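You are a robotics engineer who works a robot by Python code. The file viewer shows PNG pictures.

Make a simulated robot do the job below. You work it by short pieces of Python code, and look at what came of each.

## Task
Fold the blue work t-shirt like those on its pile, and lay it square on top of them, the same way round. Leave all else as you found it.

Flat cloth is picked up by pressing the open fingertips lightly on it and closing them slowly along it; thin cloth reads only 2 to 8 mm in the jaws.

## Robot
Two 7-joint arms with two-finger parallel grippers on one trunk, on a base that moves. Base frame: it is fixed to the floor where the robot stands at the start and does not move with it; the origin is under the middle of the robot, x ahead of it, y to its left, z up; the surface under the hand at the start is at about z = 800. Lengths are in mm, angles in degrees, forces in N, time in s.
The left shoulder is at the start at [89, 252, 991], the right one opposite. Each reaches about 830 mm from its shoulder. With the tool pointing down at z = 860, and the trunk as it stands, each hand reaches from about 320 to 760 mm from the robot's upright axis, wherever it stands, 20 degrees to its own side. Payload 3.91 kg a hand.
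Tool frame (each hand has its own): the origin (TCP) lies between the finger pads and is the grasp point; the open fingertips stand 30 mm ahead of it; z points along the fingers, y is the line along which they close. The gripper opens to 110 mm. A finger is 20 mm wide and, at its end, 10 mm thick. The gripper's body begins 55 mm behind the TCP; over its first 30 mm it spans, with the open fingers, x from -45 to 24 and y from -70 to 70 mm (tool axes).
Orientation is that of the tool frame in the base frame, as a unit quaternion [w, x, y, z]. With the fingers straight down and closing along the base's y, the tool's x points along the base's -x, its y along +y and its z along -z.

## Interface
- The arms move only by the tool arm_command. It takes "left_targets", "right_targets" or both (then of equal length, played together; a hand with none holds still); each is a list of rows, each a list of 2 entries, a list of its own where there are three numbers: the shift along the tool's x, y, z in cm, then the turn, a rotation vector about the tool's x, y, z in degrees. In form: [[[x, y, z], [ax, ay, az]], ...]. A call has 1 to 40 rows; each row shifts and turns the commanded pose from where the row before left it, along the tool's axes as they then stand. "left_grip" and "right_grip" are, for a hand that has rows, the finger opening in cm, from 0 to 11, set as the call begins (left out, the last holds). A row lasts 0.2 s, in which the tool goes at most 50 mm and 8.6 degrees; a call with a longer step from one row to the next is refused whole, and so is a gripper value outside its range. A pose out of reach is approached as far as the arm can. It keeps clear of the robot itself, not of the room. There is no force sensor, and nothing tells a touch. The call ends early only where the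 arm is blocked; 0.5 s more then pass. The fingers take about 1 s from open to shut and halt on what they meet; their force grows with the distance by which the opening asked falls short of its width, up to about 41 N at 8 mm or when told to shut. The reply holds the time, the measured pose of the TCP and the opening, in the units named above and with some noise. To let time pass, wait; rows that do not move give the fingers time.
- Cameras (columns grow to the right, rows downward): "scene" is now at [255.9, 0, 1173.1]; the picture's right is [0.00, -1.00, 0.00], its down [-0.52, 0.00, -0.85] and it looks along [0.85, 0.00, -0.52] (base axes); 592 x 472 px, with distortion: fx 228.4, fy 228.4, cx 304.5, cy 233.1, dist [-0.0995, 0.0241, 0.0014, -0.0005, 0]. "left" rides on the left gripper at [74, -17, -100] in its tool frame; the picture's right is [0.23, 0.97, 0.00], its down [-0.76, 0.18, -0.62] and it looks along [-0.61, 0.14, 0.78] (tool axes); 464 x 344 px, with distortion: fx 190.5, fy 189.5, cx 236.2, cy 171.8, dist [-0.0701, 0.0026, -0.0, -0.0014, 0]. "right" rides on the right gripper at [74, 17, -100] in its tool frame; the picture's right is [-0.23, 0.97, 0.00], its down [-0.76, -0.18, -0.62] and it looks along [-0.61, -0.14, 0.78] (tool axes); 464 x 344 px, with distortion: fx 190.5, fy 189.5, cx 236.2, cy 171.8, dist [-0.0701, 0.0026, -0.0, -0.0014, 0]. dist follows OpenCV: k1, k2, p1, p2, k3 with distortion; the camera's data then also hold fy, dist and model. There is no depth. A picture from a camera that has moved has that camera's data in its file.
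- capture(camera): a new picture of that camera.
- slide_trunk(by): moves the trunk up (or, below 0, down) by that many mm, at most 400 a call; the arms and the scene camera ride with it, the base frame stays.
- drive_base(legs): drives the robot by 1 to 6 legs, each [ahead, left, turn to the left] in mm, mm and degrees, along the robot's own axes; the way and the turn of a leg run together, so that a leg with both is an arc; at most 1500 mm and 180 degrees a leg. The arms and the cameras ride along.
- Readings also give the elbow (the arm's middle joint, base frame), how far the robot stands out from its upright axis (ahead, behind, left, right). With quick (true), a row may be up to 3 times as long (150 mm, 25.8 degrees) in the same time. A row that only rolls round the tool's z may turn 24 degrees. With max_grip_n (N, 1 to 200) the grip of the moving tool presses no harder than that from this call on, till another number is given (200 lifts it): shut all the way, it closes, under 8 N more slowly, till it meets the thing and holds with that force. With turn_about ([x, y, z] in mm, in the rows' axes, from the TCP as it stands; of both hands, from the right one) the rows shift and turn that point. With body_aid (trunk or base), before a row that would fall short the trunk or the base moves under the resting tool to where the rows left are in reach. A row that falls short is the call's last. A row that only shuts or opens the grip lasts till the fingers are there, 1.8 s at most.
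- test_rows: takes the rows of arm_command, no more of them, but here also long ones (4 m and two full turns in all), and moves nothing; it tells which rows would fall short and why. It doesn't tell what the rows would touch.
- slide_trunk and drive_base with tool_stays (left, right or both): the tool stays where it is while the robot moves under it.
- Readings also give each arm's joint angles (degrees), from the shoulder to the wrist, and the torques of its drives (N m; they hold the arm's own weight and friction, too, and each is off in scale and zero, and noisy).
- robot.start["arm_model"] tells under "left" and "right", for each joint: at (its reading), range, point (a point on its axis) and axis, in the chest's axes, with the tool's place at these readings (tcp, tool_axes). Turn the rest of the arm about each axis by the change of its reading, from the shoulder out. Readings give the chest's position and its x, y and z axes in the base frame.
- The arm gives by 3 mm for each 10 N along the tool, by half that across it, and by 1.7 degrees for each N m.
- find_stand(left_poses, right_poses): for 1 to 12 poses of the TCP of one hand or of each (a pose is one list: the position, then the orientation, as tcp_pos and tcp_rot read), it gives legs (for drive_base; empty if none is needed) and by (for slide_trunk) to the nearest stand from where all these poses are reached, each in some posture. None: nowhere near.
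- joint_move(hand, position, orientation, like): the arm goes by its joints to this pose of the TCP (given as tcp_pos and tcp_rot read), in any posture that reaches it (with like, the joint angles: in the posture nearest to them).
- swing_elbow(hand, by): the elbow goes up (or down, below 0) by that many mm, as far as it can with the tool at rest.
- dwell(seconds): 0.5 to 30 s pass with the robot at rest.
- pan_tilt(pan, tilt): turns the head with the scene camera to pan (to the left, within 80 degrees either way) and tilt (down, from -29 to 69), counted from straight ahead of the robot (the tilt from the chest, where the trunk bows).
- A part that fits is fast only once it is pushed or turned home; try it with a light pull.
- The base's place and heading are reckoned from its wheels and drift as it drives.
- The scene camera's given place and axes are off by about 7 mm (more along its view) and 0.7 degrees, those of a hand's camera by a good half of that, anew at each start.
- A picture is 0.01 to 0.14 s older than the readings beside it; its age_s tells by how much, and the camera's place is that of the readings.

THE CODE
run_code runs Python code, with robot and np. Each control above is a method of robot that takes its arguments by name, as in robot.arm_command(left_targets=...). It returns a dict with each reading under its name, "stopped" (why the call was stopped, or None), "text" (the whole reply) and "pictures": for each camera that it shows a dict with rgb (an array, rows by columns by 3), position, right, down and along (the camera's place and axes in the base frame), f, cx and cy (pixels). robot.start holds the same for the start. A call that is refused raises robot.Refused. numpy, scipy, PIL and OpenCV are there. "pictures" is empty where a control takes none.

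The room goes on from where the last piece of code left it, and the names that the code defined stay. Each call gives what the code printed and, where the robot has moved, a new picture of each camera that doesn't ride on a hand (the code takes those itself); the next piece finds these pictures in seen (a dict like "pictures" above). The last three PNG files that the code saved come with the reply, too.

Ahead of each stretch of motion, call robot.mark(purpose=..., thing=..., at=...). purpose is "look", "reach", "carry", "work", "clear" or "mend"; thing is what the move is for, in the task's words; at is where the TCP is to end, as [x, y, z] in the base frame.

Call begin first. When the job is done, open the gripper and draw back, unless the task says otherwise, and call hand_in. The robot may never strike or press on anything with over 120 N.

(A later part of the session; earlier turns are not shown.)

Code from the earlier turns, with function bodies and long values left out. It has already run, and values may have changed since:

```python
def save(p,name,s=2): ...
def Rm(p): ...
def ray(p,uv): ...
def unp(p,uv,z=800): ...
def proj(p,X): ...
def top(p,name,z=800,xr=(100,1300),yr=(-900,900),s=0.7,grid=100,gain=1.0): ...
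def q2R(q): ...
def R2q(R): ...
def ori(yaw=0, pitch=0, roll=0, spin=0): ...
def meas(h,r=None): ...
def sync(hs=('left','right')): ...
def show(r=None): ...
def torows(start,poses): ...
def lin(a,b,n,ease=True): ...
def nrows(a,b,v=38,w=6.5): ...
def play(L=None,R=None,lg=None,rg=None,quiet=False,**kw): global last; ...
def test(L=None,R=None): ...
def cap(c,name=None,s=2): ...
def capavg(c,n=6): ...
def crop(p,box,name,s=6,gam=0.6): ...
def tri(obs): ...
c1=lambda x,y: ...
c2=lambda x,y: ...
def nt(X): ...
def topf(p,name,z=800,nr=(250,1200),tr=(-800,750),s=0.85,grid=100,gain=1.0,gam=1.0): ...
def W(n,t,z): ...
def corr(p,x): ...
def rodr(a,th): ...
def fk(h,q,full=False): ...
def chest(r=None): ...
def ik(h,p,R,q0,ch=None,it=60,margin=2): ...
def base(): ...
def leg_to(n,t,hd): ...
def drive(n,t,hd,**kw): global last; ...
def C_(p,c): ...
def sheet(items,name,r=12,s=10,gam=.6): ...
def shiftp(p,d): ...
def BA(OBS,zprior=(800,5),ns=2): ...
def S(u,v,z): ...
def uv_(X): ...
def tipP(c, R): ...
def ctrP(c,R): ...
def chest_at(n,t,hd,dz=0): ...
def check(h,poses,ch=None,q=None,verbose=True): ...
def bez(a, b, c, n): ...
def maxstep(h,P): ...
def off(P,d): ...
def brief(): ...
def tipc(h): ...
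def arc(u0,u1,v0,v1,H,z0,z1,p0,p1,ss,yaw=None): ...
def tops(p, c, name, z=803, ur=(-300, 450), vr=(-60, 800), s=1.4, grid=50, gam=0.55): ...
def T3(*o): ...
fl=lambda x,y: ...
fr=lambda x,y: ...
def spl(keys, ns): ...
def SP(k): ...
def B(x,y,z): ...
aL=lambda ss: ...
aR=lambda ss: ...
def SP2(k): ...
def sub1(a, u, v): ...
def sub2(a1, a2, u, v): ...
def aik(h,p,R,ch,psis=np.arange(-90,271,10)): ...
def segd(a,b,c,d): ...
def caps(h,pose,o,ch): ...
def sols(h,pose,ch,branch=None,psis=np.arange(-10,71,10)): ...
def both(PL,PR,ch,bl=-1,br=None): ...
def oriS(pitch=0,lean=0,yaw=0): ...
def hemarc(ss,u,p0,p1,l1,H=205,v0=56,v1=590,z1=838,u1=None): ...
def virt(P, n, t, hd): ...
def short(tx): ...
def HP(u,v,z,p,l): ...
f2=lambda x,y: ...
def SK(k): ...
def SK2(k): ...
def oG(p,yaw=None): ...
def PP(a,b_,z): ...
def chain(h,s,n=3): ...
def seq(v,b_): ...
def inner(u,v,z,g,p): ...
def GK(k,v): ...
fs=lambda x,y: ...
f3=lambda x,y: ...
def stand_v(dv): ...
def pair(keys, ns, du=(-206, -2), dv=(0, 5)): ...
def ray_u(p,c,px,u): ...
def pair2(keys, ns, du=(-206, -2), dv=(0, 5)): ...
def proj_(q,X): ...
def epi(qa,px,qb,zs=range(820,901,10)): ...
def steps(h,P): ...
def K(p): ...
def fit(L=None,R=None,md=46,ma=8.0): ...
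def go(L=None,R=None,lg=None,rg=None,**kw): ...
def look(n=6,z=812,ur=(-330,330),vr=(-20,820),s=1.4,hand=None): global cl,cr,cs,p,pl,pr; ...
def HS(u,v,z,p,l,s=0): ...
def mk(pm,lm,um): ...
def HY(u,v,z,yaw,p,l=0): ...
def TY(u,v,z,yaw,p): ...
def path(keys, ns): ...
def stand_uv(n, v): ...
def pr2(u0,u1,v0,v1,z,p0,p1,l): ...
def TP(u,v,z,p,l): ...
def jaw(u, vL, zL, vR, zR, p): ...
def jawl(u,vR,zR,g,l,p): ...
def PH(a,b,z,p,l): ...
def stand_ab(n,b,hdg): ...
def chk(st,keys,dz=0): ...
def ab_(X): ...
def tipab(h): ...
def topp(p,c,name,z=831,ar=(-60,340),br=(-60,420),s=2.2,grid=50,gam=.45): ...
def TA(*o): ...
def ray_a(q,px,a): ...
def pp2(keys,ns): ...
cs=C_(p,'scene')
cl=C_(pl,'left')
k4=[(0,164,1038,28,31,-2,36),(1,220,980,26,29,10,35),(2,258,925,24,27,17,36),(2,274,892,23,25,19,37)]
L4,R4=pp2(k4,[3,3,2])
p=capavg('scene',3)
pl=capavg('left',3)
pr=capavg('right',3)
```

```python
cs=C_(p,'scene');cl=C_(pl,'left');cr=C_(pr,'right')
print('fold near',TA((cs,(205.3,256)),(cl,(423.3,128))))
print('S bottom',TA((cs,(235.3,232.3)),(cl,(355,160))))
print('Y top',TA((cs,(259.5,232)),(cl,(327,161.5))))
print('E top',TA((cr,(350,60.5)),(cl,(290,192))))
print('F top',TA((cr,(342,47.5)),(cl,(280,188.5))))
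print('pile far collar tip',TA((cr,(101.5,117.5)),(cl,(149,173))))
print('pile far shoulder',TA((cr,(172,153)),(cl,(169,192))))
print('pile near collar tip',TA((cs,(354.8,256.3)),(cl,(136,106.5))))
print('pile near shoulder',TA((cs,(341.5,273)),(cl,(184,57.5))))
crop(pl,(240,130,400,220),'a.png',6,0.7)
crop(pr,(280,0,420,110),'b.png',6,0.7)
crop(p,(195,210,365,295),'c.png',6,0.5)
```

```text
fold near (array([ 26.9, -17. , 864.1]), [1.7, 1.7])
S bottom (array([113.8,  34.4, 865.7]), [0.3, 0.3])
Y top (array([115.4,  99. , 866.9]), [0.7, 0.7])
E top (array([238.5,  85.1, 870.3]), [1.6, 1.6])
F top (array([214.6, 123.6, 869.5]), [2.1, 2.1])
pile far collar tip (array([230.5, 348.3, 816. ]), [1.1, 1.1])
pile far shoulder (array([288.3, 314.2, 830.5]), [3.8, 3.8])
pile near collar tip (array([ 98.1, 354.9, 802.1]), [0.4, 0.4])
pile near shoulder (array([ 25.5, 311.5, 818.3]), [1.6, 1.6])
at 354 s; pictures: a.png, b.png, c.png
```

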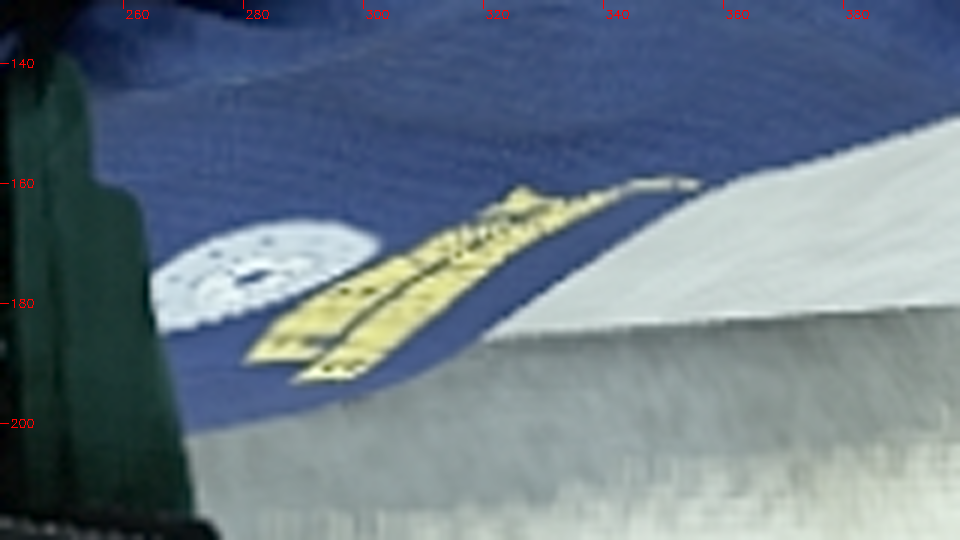

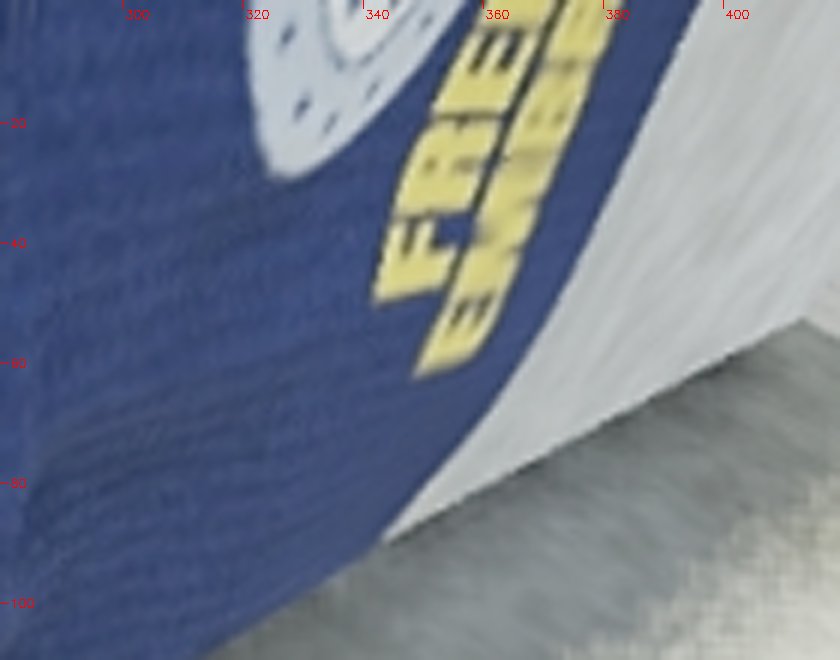

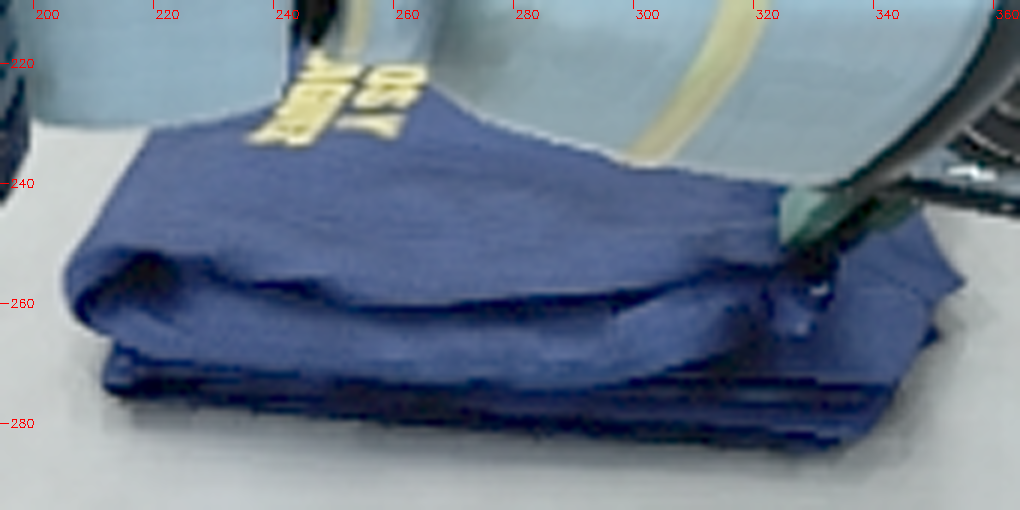

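```python
for px in [(219,230.5),(212,243),(205.3,256)]: print(ab_(unp(cs,px,860)))
def pp3(keys,ns):
    K_=spl(keys,ns) # an,af,bn,bf,zn,zf,pn,pf,ln,lf
    return [PH(k[0],k[2],k[4],k[6],k[8]) for k in K_],[PH(k[1],k[3],k[5],k[7],k[9]) for k in K_]
k5=[(42,239,274,274,892,892,23,25,19,37),(40,238,297,286,872,871,22,24,20,38)]
L5,R5=pp3(k5,[3])
robot.mark(purpose='carry',thing='folded blue work t-shirt onto its pile',at=[float(x) for x in L5[-1][0]])
ok=go(L5,R5)
p=capavg('scene',3);pl=capavg('left',3);pr=capavg('right',3)
crop(p,(195,210,365,295),'a.png',6,0.5)
crop(pl,(0,0,464,344),'b.png',2,0.6)
crop(pr,(0,0,464,344),'c.png',2,0.6)
print(tipab('left'),tipab('right'))
```

```text
[[126.1 -15.4 860. ]]
[[ 77.7 -18.5 860. ]]
[[ 32.7 -20.1 860. ]]
NOT MOVED: right hand would fall short: row 3 (row 3: joint 7 at its end (1 is at the shoulder); short by 6.0 mm and 0.0 degrees; another posture of the arm reaches the last pose; with body_aid the robot looks for a place from which the rows are in reach)
[ 44.3 274.9 888.6] [238.6 272.9 890.1]
at 354 s; pictures: scene, a.png, b.png, c.png
```

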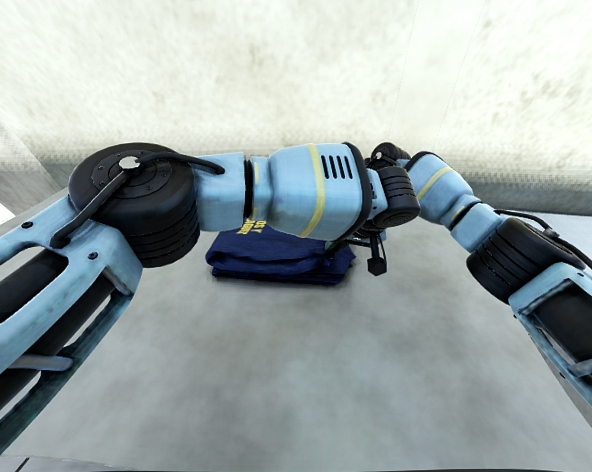

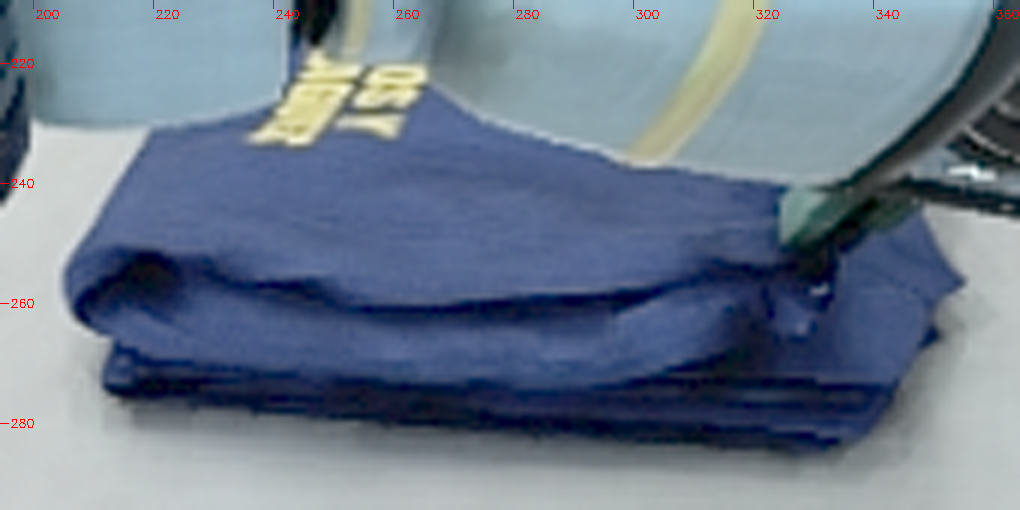

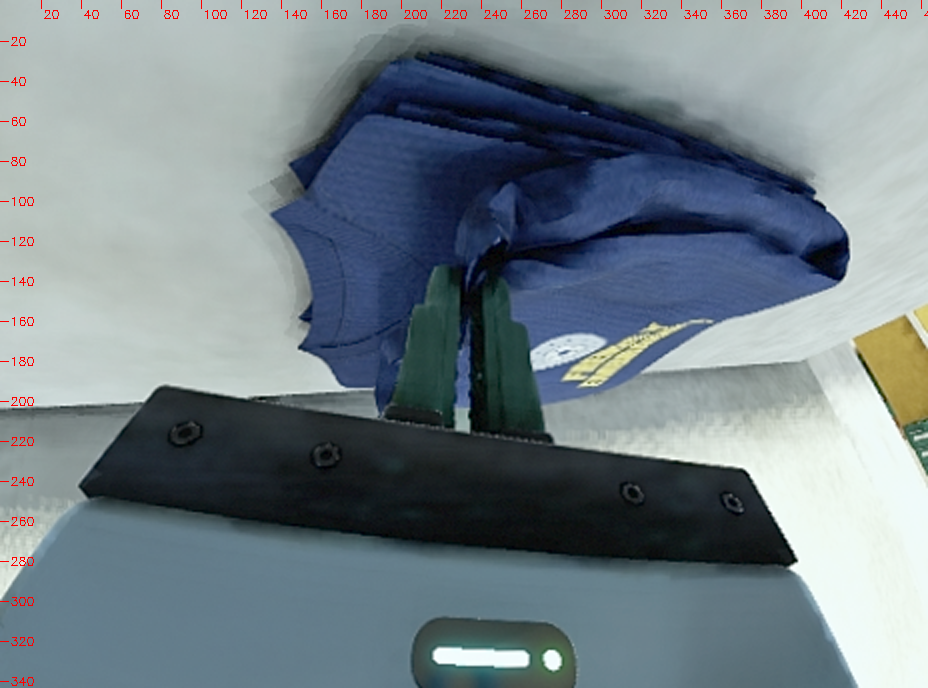

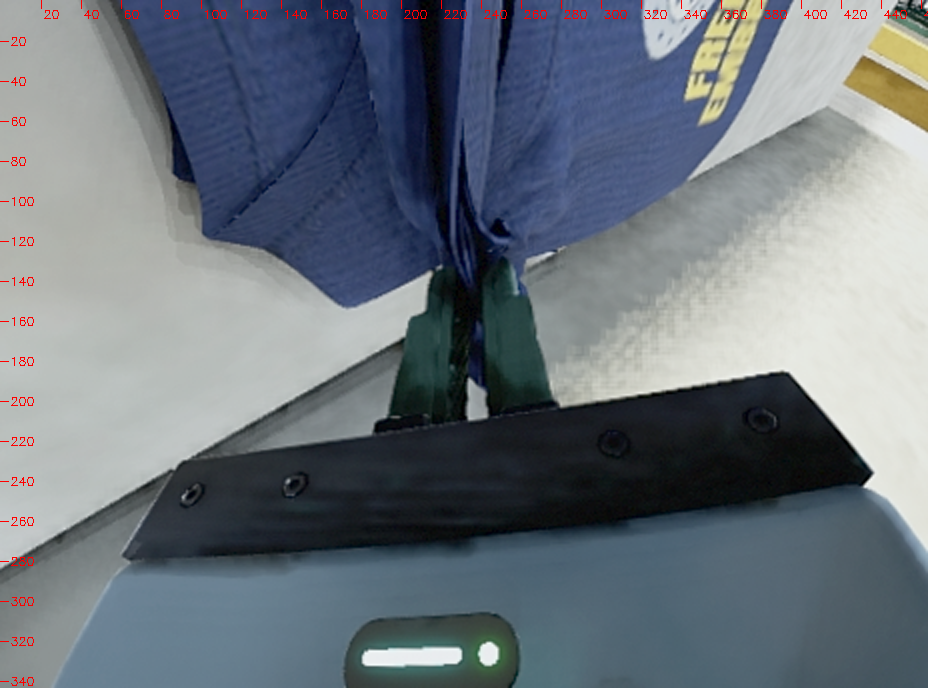

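```python
show()
print([ (j['range']) for j in robot.start['arm_model']['right']['joints']] if 'joints' in robot.start['arm_model']['right'] else robot.start['arm_model']['right'].keys())
def T(keys,ns):
    L,R=pp3(keys,ns); L,R=fit(L,R); return test(L,R)[:260]
for pf,lf,ln in [(24,34,20),(24,30,17),(26,36,20),(28,38,20),(25,32,18)]:
    kk=[k5[0],(40,238,297,286,872,871,22,pf,ln,lf)]
    print(pf,lf,ln,T(kk,[3]))
```

```text
t 354.3 stopped None base [56.6, -508.7, -9.6] chest [104.8, -519.5, 1105.2] out [785.0, 304.0, 316.0, 364.0] trunk [-359.0, 155.0]
  left [ 600.  -669.7  914.8] err [ 2.2 -1.3 -3.3] rot err 0.4 grip 6.1 q [129.6, -10.8, -105.9, 67.7, 79.2, -90.5, 79.5] elb [462.6, -416.6, 1139.9] tq [18.57, 3.28, 5.29, -2.36, -0.5, -0.16, 0.07]
  right [ 789.3 -716.8  911.8] err [-0.3  1.2 -1.9] rot err 0.3 grip 7.9 q [109.2, 11.0, -67.7, 37.4, -85.2, 58.2, -169.5] elb [395.4, -863.1, 1042.9] tq [25.53, 0.63, 5.26, 3.07, 0.31, -0.69, 0.25]
dict_keys(['at', 'range', 'point', 'axis', 'slides', 'tcp', 'tool_axes'])
24 34 20 every row is in reach
24 30 17 every row is in reach
26 36 20 every row is in reach
28 38 20 every row is in reach
25 32 18 every row is in reach
at 354 s; pictures: scene
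```

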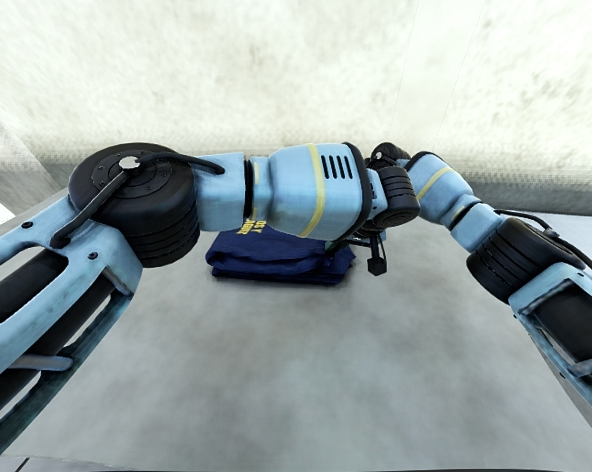

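```python
e5=(40,238,297,286,872,871,22,25,19,34)
sw=[e5,(40,238,320,315,867,866,22,25,12,28),(40,238,350,352,866,865,22,25,5,22),(40,238,365,372,900,900,22,25,2,20)]
print(T([k5[0]]+sw,[3,2,2,2]))
L5,R5=pp3([k5[0],e5],[3])
robot.mark(purpose='carry',thing='folded blue work t-shirt onto its pile',at=[float(x) for x in L5[-1][0]])
ok=go(L5,R5)
p=capavg('scene',3);pl=capavg('left',3);pr=capavg('right',3)
crop(p,(195,210,365,295),'a.png',6,0.5)
crop(pl,(0,0,464,344),'b.png',2,0.6)
crop(pr,(0,0,464,344),'c.png',2,0.6)
print(tipab('left'),tipab('right'))
```

```text
every row is in reach
t 355.9 | left z 897.6 err [ 0.3 -1.5 -0.7] grip 6.2 tq [17.19, -0.21, 5.23, -1.48, -0.2, -0.26] | right z 891.4 err [-0.5 -0.4 -2.1] grip 8.0 tq [24.88, 0.61, 5.39, 2.71, 0.21, -0.46]
[ 40.6 298.5 871.3] [237.7 286.5 868.9]
at 356 s; pictures: scene, a.png, b.png, c.png
```

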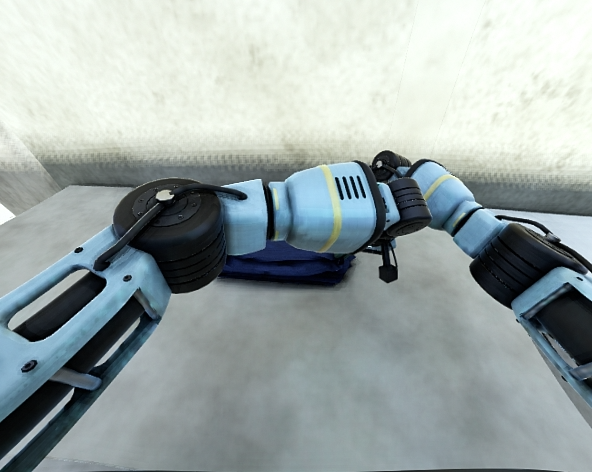

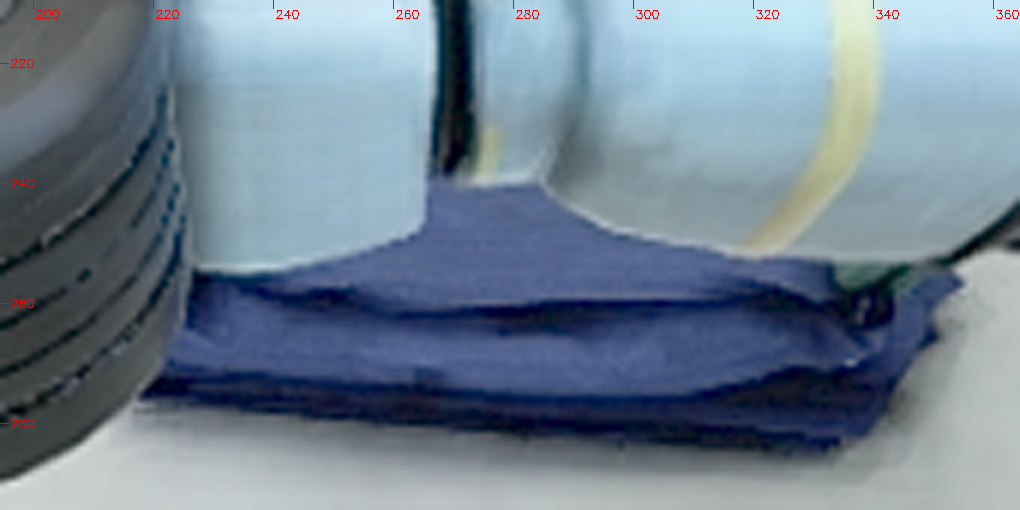

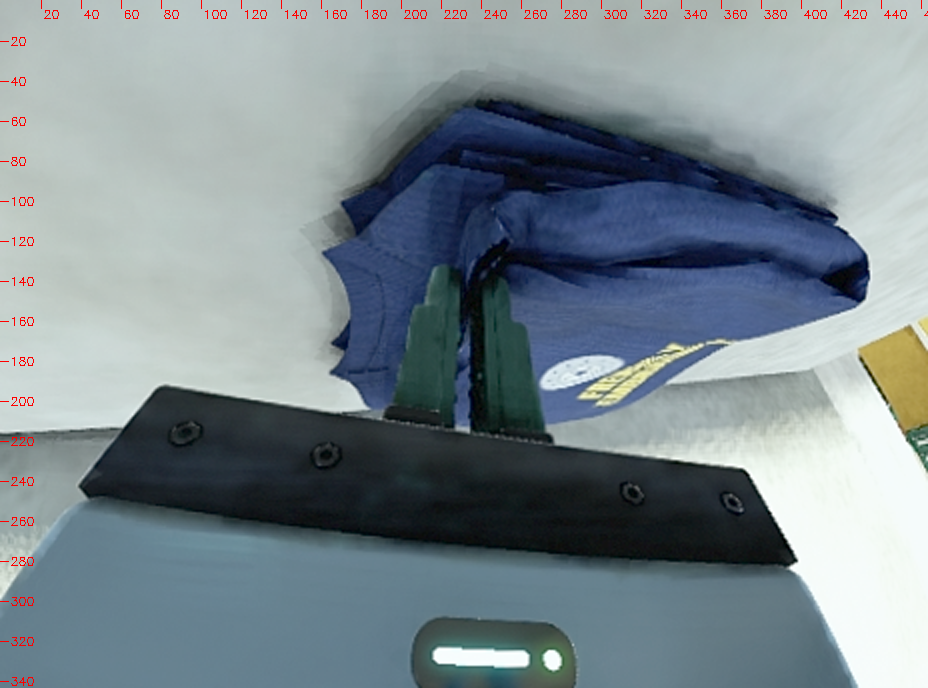

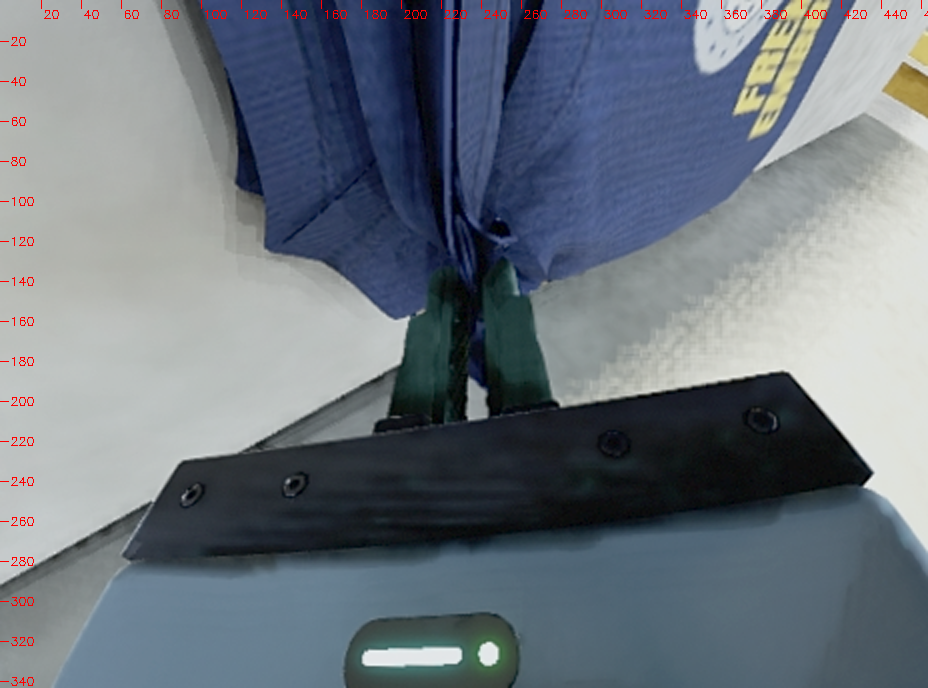

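```python
cs=C_(p,'scene');cl=C_(pl,'left');cr=C_(pr,'right')
for px in [(434,136),(432,149),(418,107),(420,114)]:
    print(px,[ab_(unp(cl,px,z))[0] for z in (810,835,850,865,878)])
print('E top',TA((cr,(374.5,69)),(cl,(297.5,202.5))))
print('F top',TA((cr,(366.5,56.5)),(cl,(289,198.5))))
print('logo',ab_(unp(cl,(290,186),868)), ab_(unp(cl,(290,186),860)))
print('pile far collar tip',TA((cr,(132.5,124)),(cl,(164.5,186))))
crop(pl,(140,40,450,220),'a.png',3.4,0.55)
crop(pr,(100,0,430,200),'b.png',3.2,0.55)
```

```text
(434, 136) [array([  69. , -205.4,  810. ]), array([  44. , -105.5,  835. ]), array([ 28.9, -45.6, 850. ]), array([ 13.9,  14.3, 865. ]), array([8.00e-01, 6.62e+01, 8.78e+02])]
(432, 149) [array([ 118.5, -316.6,  810. ]), array([  84.6, -197. ,  835. ]), array([  64.3, -125.2,  850. ]), array([ 44. , -53.4, 865. ]), array([ 26.4,   8.8, 878. ])]
(418, 107) [array([ 12.5,  -4.4, 810. ]), array([ -2.5,  59.8, 835. ]), array([-11.6,  98.3, 850. ]), array([-20.6, 136.7, 865. ]), array([-28.4, 170.1, 878. ])]
(420, 114) [array([ 23.5, -34.8, 810. ]), array([  6.5,  34.8, 835. ]), array([ -3.7,  76.5, 850. ]), array([-13.9, 118.2, 865. ]), array([-22.7, 154.4, 878. ])]
E top (array([235.2,  97.6, 871.5]), [0.6, 0.6])
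F top (array([214.5, 131.1, 867.3]), [0.9, 0.9])
logo [[144.7 176.8 868. ]] [[165.7 159.5 860. ]]
pile far collar tip (array([228.2, 348.3, 817.9]), [1.0, 1.0])
at 356 s; pictures: a.png, b.png
```

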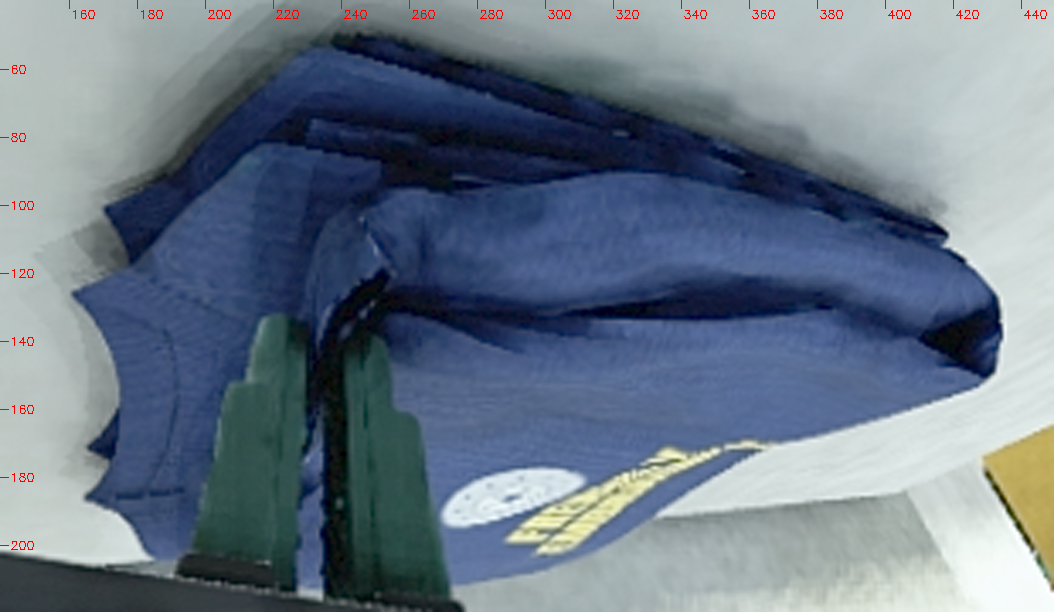

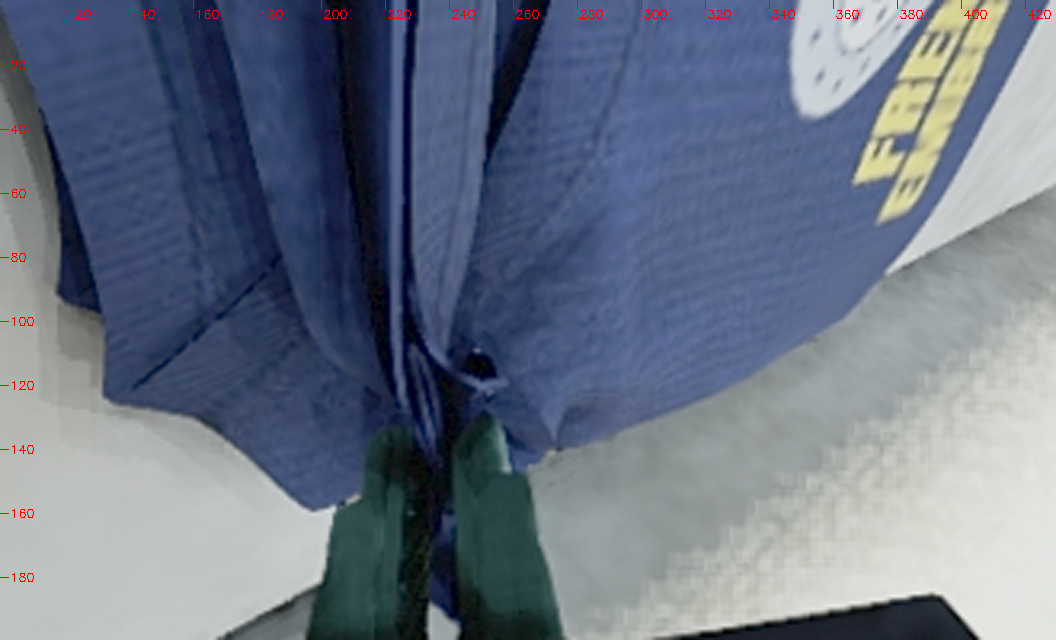

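```python
ka=[e5,(40,238,301,292,860,861,22,25,17,32)]
kb=[ka[-1],(40,238,322,318,855,857,22,25,11,27),(40,238,352,355,854,856,22,25,5,22),(40,238,368,378,872,874,22,25,2,20),(36,238,366,388,930,930,22,25,0,20)]
La,Ra=pp3(ka,[3]); Lb,Rb=pp3(kb,[2,2,1,2])
print(test(*fit(La+Lb,Ra+Rb))[:300])
robot.mark(purpose='clear',thing='blue work t-shirt on its pile',at=[float(x) for x in Lb[-1][0]])
ok=go(La+Lb,Ra+Rb,3.0,3.0)
p=capavg('scene',3);pl=capavg('left',3);pr=capavg('right',3)
crop(p,(175,170,395,300),'a.png',4.6,0.5)
crop(pl,(0,0,464,344),'b.png',2,0.6)
crop(pr,(0,0,464,344),'c.png',2,0.6)
print(tipab('left'),tipab('right'))
```

```text
every row is in reach
t 358.6 | left z 957.5 err [-2.8 -0.1 -0.3] grip 30.3 tq [18.01, 1.37, 5.52, -1.37, -0.32, -0.08] | right z 953.4 err [ 1.3 -0.3 -2.1] grip 29.9 tq [24.44, 0.65, 6.81, 1.79, 0.12, -0.6]
[ 33.2 366.6 929.7] [239.4 388.  927.9]
at 359 s; pictures: scene, a.png, b.png, c.png
```

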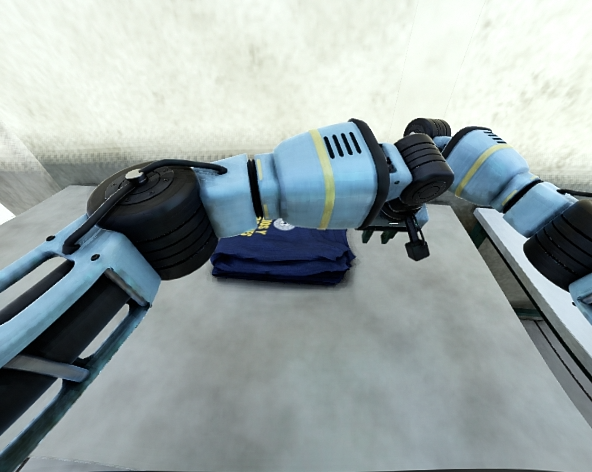

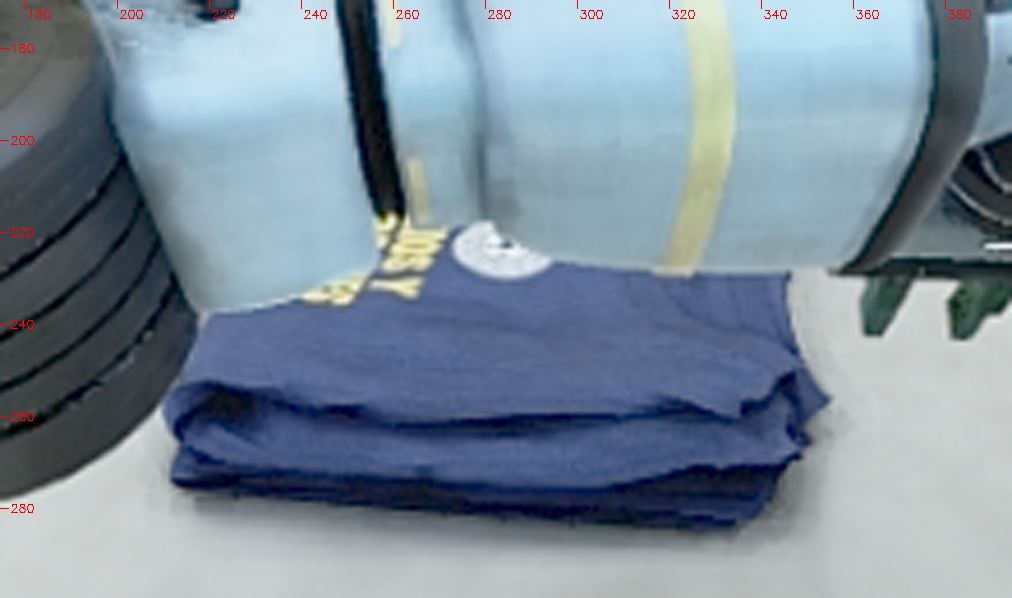

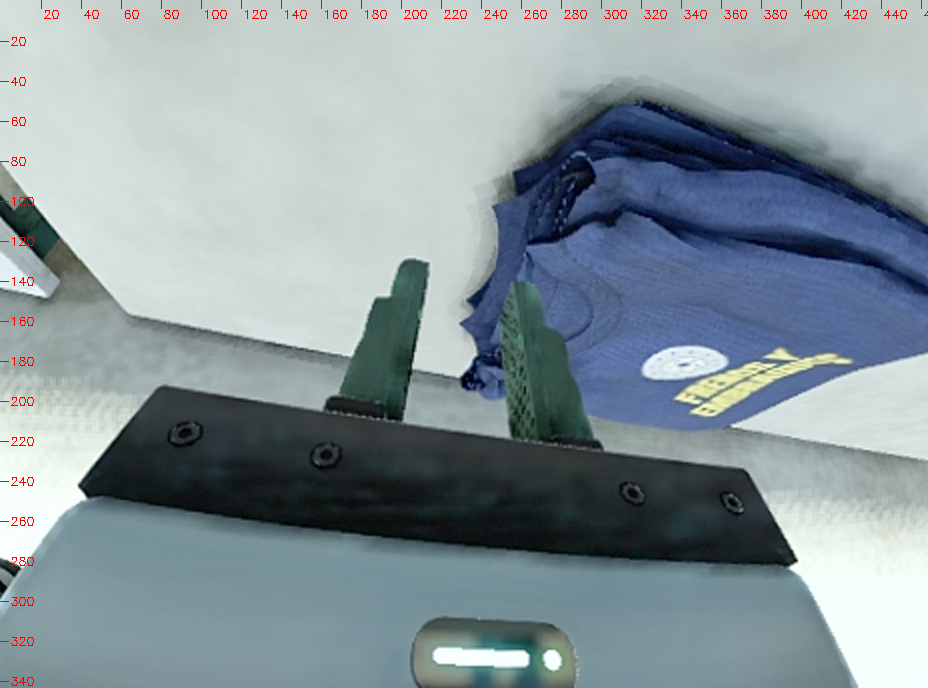

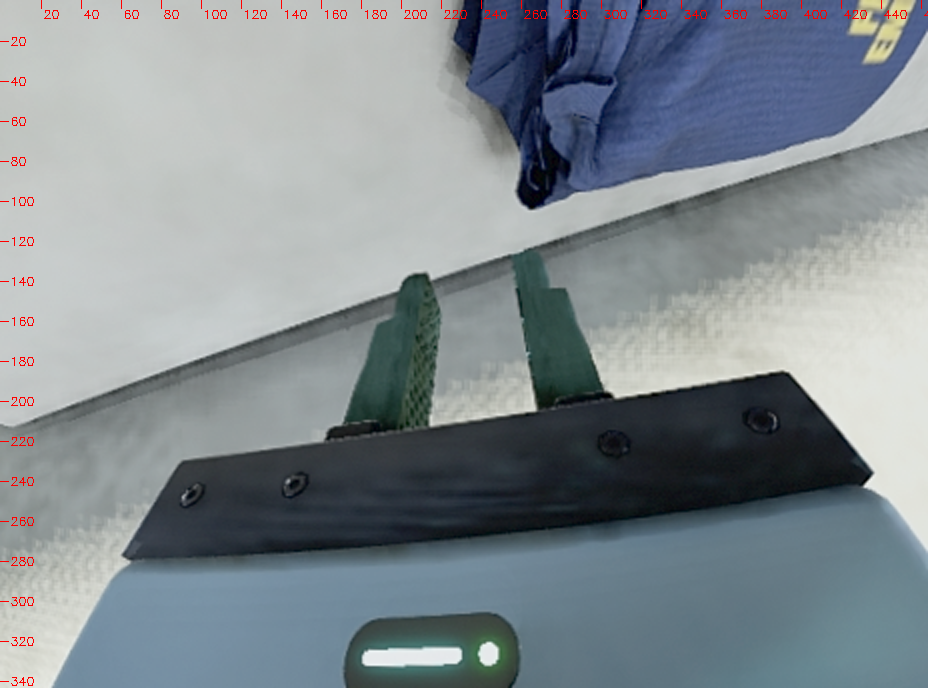

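```python
kc=[kb[-1],(20,200,260,395,1010,975,22,22,0,20),(-10,130,110,395,1040,1000,20,18,-8,18),(-30,90,-30,390,1030,1000,15,14,-15,16)]
Lc,Rc=pp3(kc,[3,4,4])
robot.mark(purpose='clear',thing='blue work t-shirt on its pile',at=[float(x) for x in Lc[-1][0]])
ok=go(Lc,Rc)
p=capavg('scene',5);pl=capavg('left',4);pr=capavg('right',4)
crop(p,(185,175,385,300),'a.png',5.4,0.5)
crop(pl,(0,0,464,344),'b.png',2,0.6)
crop(pr,(0,0,464,344),'c.png',2,0.6)
print(tipab('left'),tipab('right'))
```

```text
t 361.4 | left z 1059.7 err [ 1.3 -1.1  1.7] grip 30.3 tq [14.28, -1.59, 5.95, -1.33, -0.07, 0.15] | right z 1025.4 err [ 0.5  0.5 -2.6] grip 29.9 tq [19.8, 0.67, 8.75, 0.82, 0.12, -0.52]
[ -28.5  -29.2 1031.7] [ 90.6 389.4 997.5]
at 361 s; pictures: scene, a.png, b.png, c.png
```

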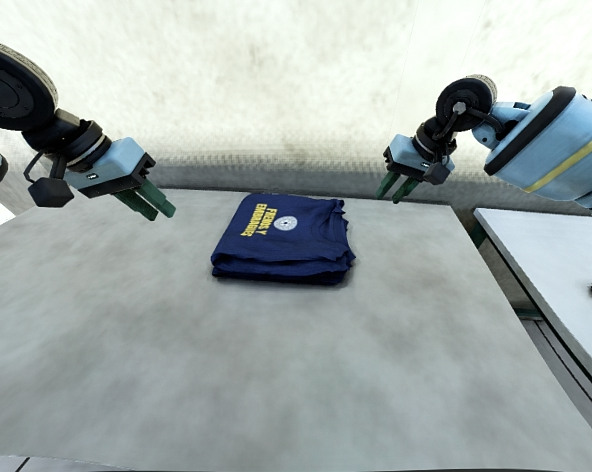

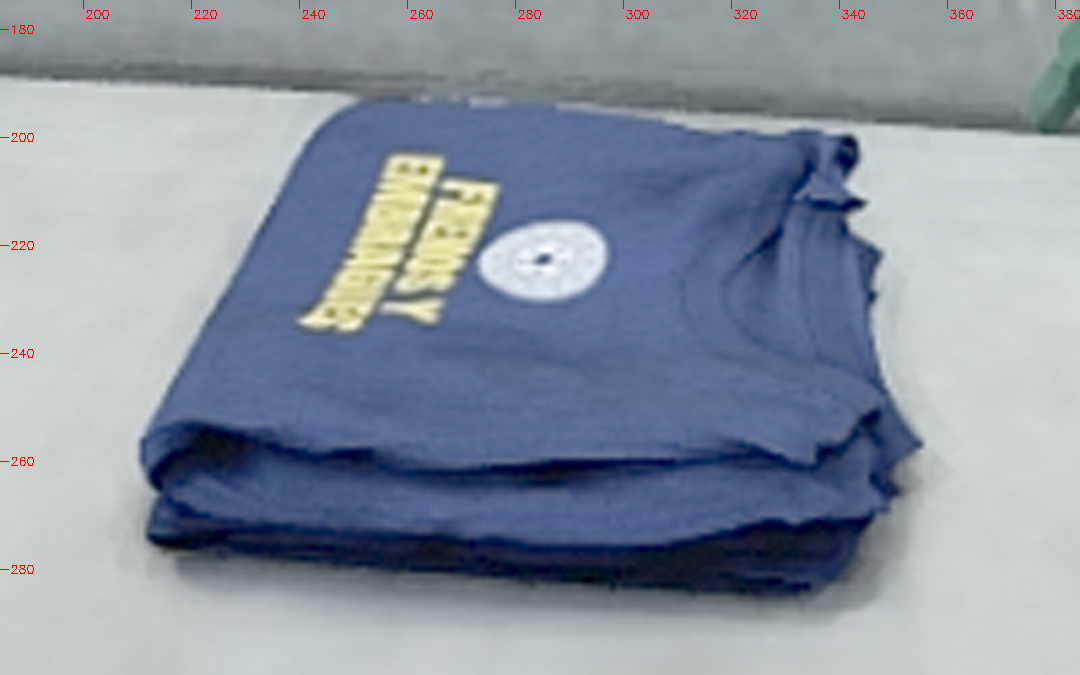

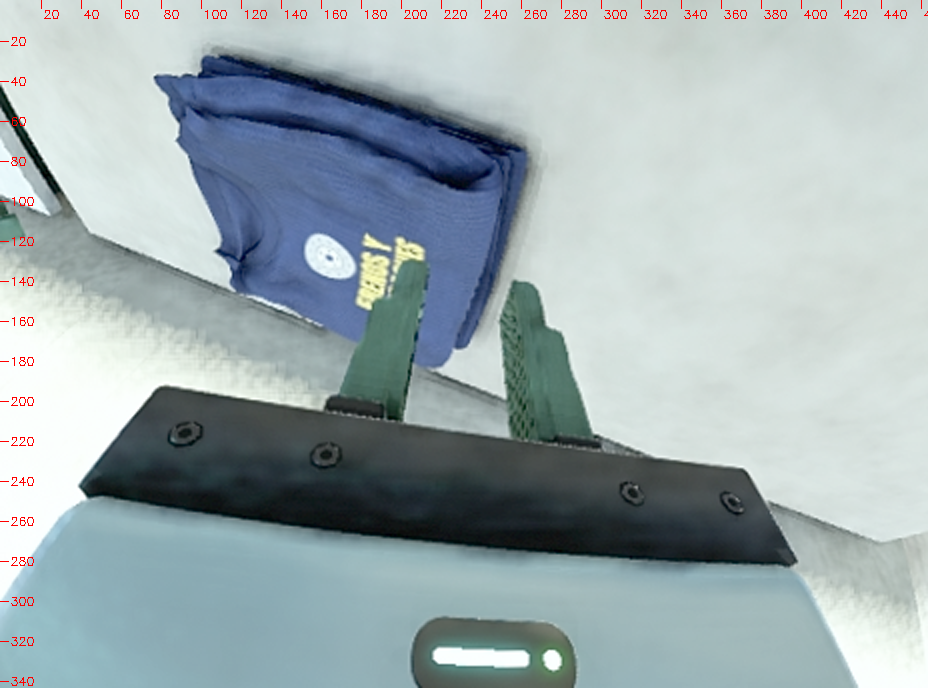

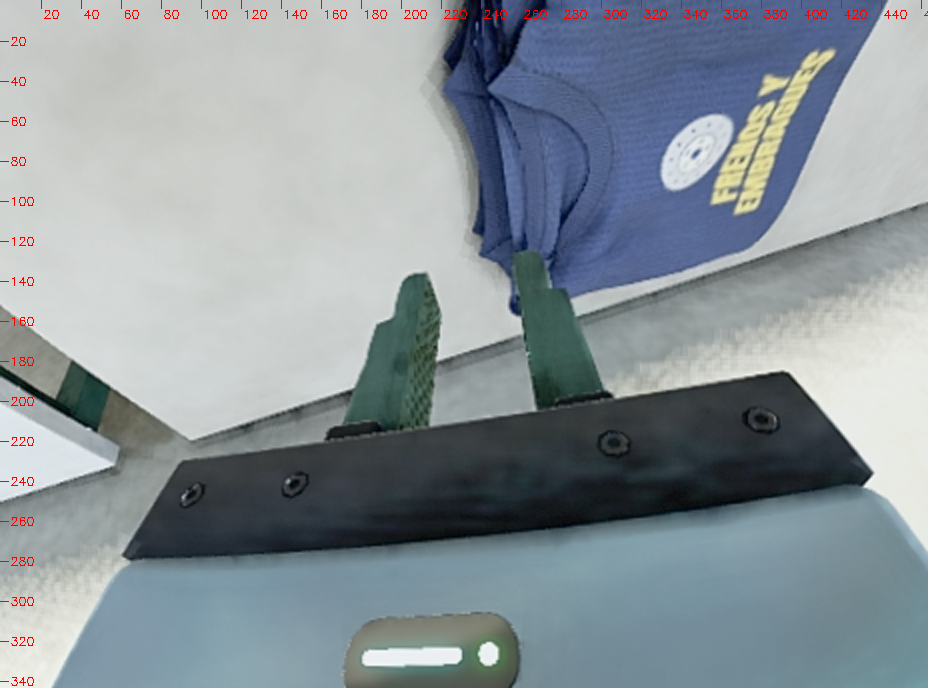

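```python
cs=C_(p,'scene');cl=C_(pl,'left');cr=C_(pr,'right')
print('logo',TA((cs,(285,222.3)),(cl,(164,128)),(cr,(347,76))))
print('E bottom',TA((cs,(256.5,203.5)),(cr,(378,105.5))))
print('F top',TA((cs,(276.5,208.5)),(cr,(355,101)),(cl,(177.5,152.5))))
print('Y top',TA((cs,(265.5,234.2)),(cr,(381.5,37)),(cl,(181,117))))
print('far fold',TA((cs,(248,194)),(cl,(218,182.5)),(cr,(378,122))))
print('near fold top',TA((cs,(213,254.5)),(cl,(245,93))))
print('near shoulder top',TA((cs,(335.5,260.5)),(cl,(92,55))))
print('near collar',TA((cs,(347.5,250)),(cr,(244.5,44.5)),(cl,(88,69))))
print('far collar',TA((cs,(345,212)),(cl,(107,126))))
print('far shoulder',TA((cs,(342,201)),(cl,(115,143)),(cr,(257,156))))
print('hem near corner',TA((cs,(349,269.3)),(cl,(77,38))))
print('pile near fold bottom',TA((cs,(212,274.5)),(cl,(262.5,75))))
print('pile near collar',TA((cs,(355,256.5)),(cr,(221,43))))
print('pile far collar',TA((cs,(347.5,221.5)),(cr,(239,126))))
topp(p,'scene','a.png',862)
topp(pl,'left','b.png',850)
crop(pl,(60,10,280,200),'c.png',4.6,0.55)
```

```text
logo (array([157. , 164.1, 866.5]), [2.5, 1.5, 1.4])
E bottom (array([240.8,  67.4, 872. ]), [0.8, 0.8])
F top (array([212. , 133.5, 873.3]), [1.6, 2.7, 1.5])
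Y top (array([107.1, 117.7, 868.3]), [1.1, 1.4, 1.0])
far fold (array([301.3,  28.6, 863.9]), [2.8, 4.1, 2.4])
near fold top (array([ 22.8,   4.2, 872.3]), [4.1, 4.1])
near shoulder top (array([ 28.6, 292.6, 865.6]), [1.6, 1.6])
near collar (array([ 71.4, 329.1, 856.6]), [3.6, 3.7, 3.5])
far collar (array([206.8, 330.8, 872. ]), [0.4, 0.4])
far shoulder (array([268.1, 331.4, 869.2]), [3.7, 2.7, 2.8])
hem near corner (array([  6.6, 322.2, 860.4]), [0.8, 0.8])
pile near fold bottom (array([ 11.6,  -9.9, 814.2]), [1.3, 1.3])
pile near collar (array([ 76.9, 350.7, 824.5]), [1.1, 1.1])
pile far collar (array([223.3, 346.8, 821.5]), [1.6, 1.6])
at 361 s; pictures: a.png, b.png, c.png
```

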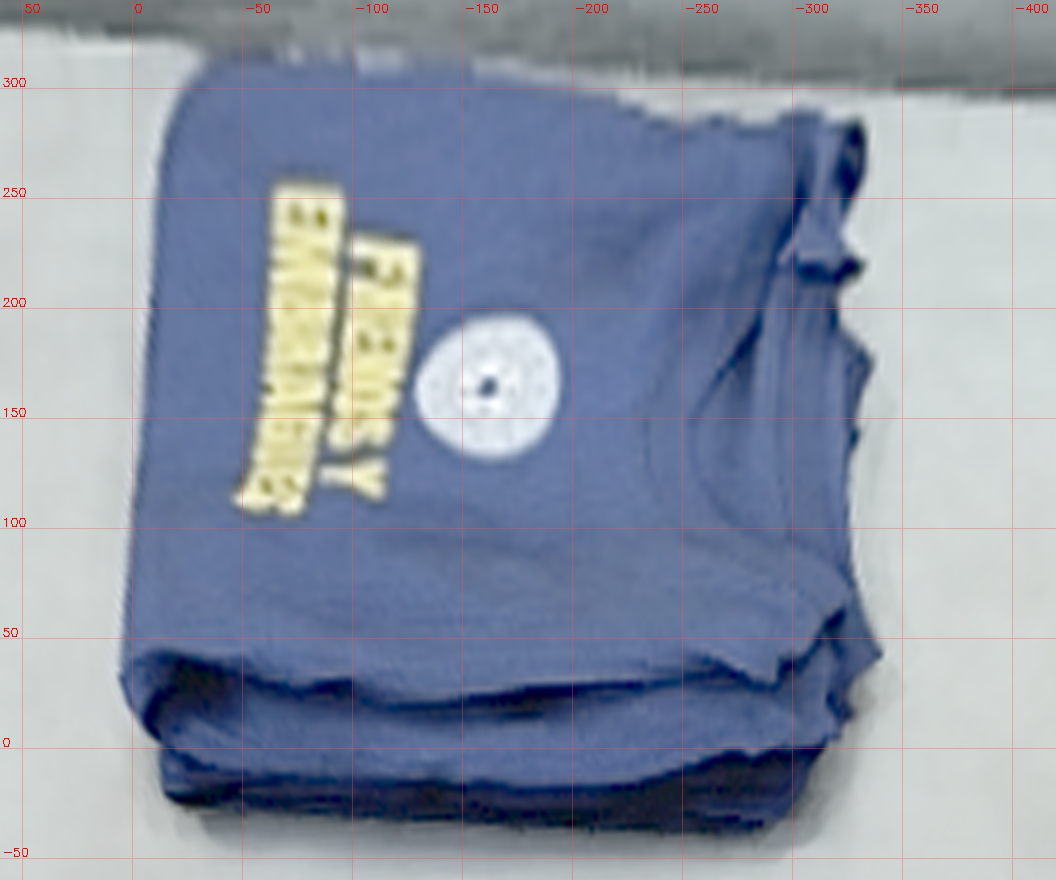

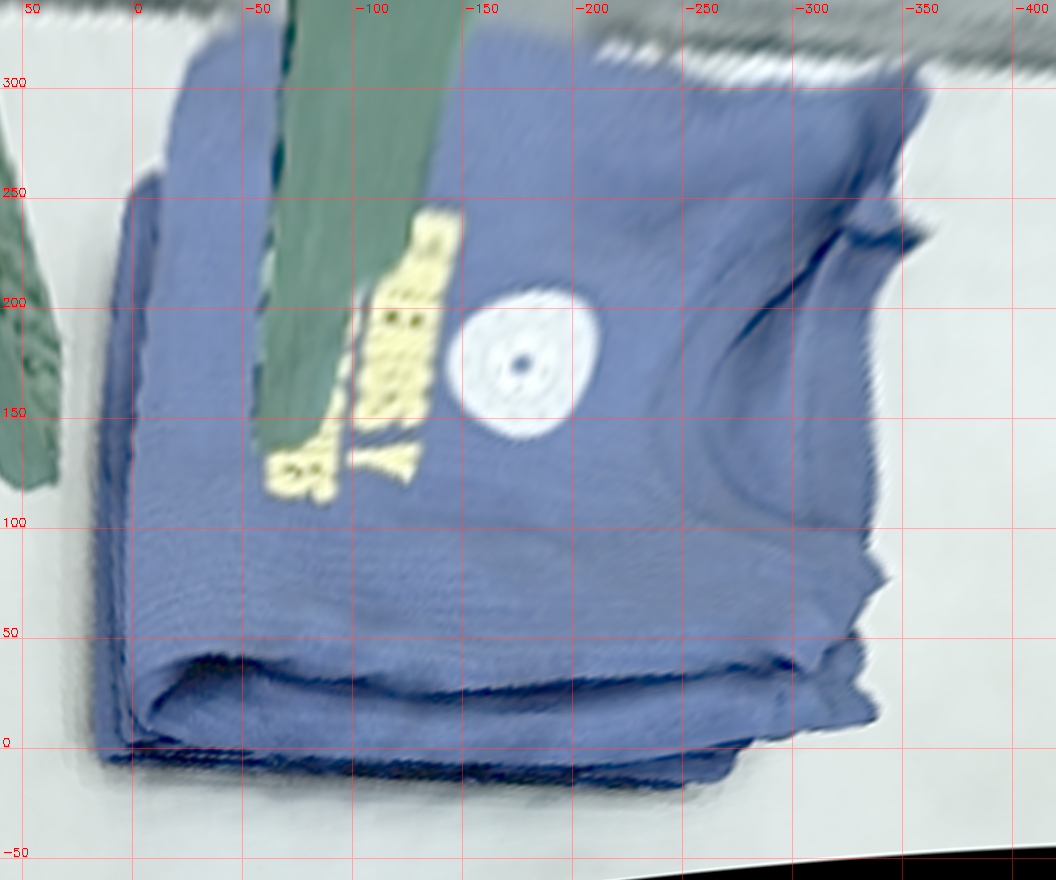

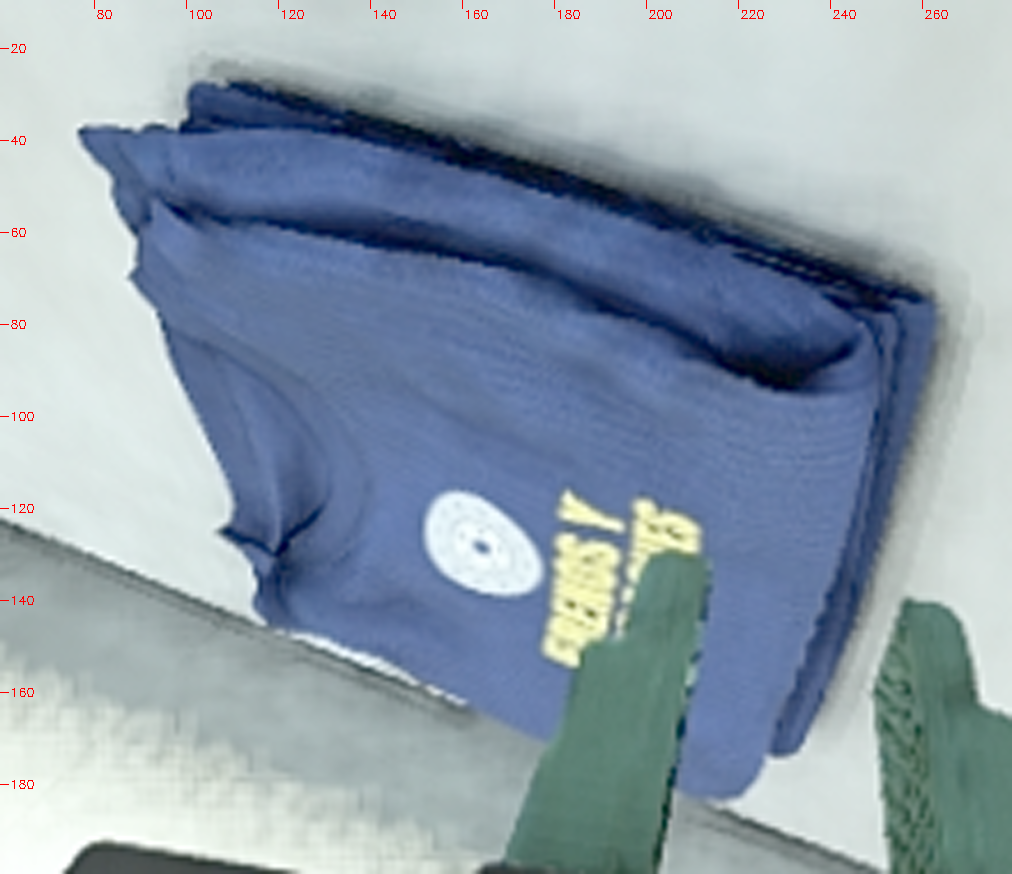

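```python
p=capavg('scene',10);pl=capavg('left',8);pr=capavg('right',8)
crop(p,(300,190,365,285),'a.png',10,0.5)
crop(pr,(205,0,345,170),'b.png',6,0.55)
crop(pl,(70,90,160,165),'c.png',10,0.55)
```

```text
at 361 s; pictures: a.png, b.png, c.png
```

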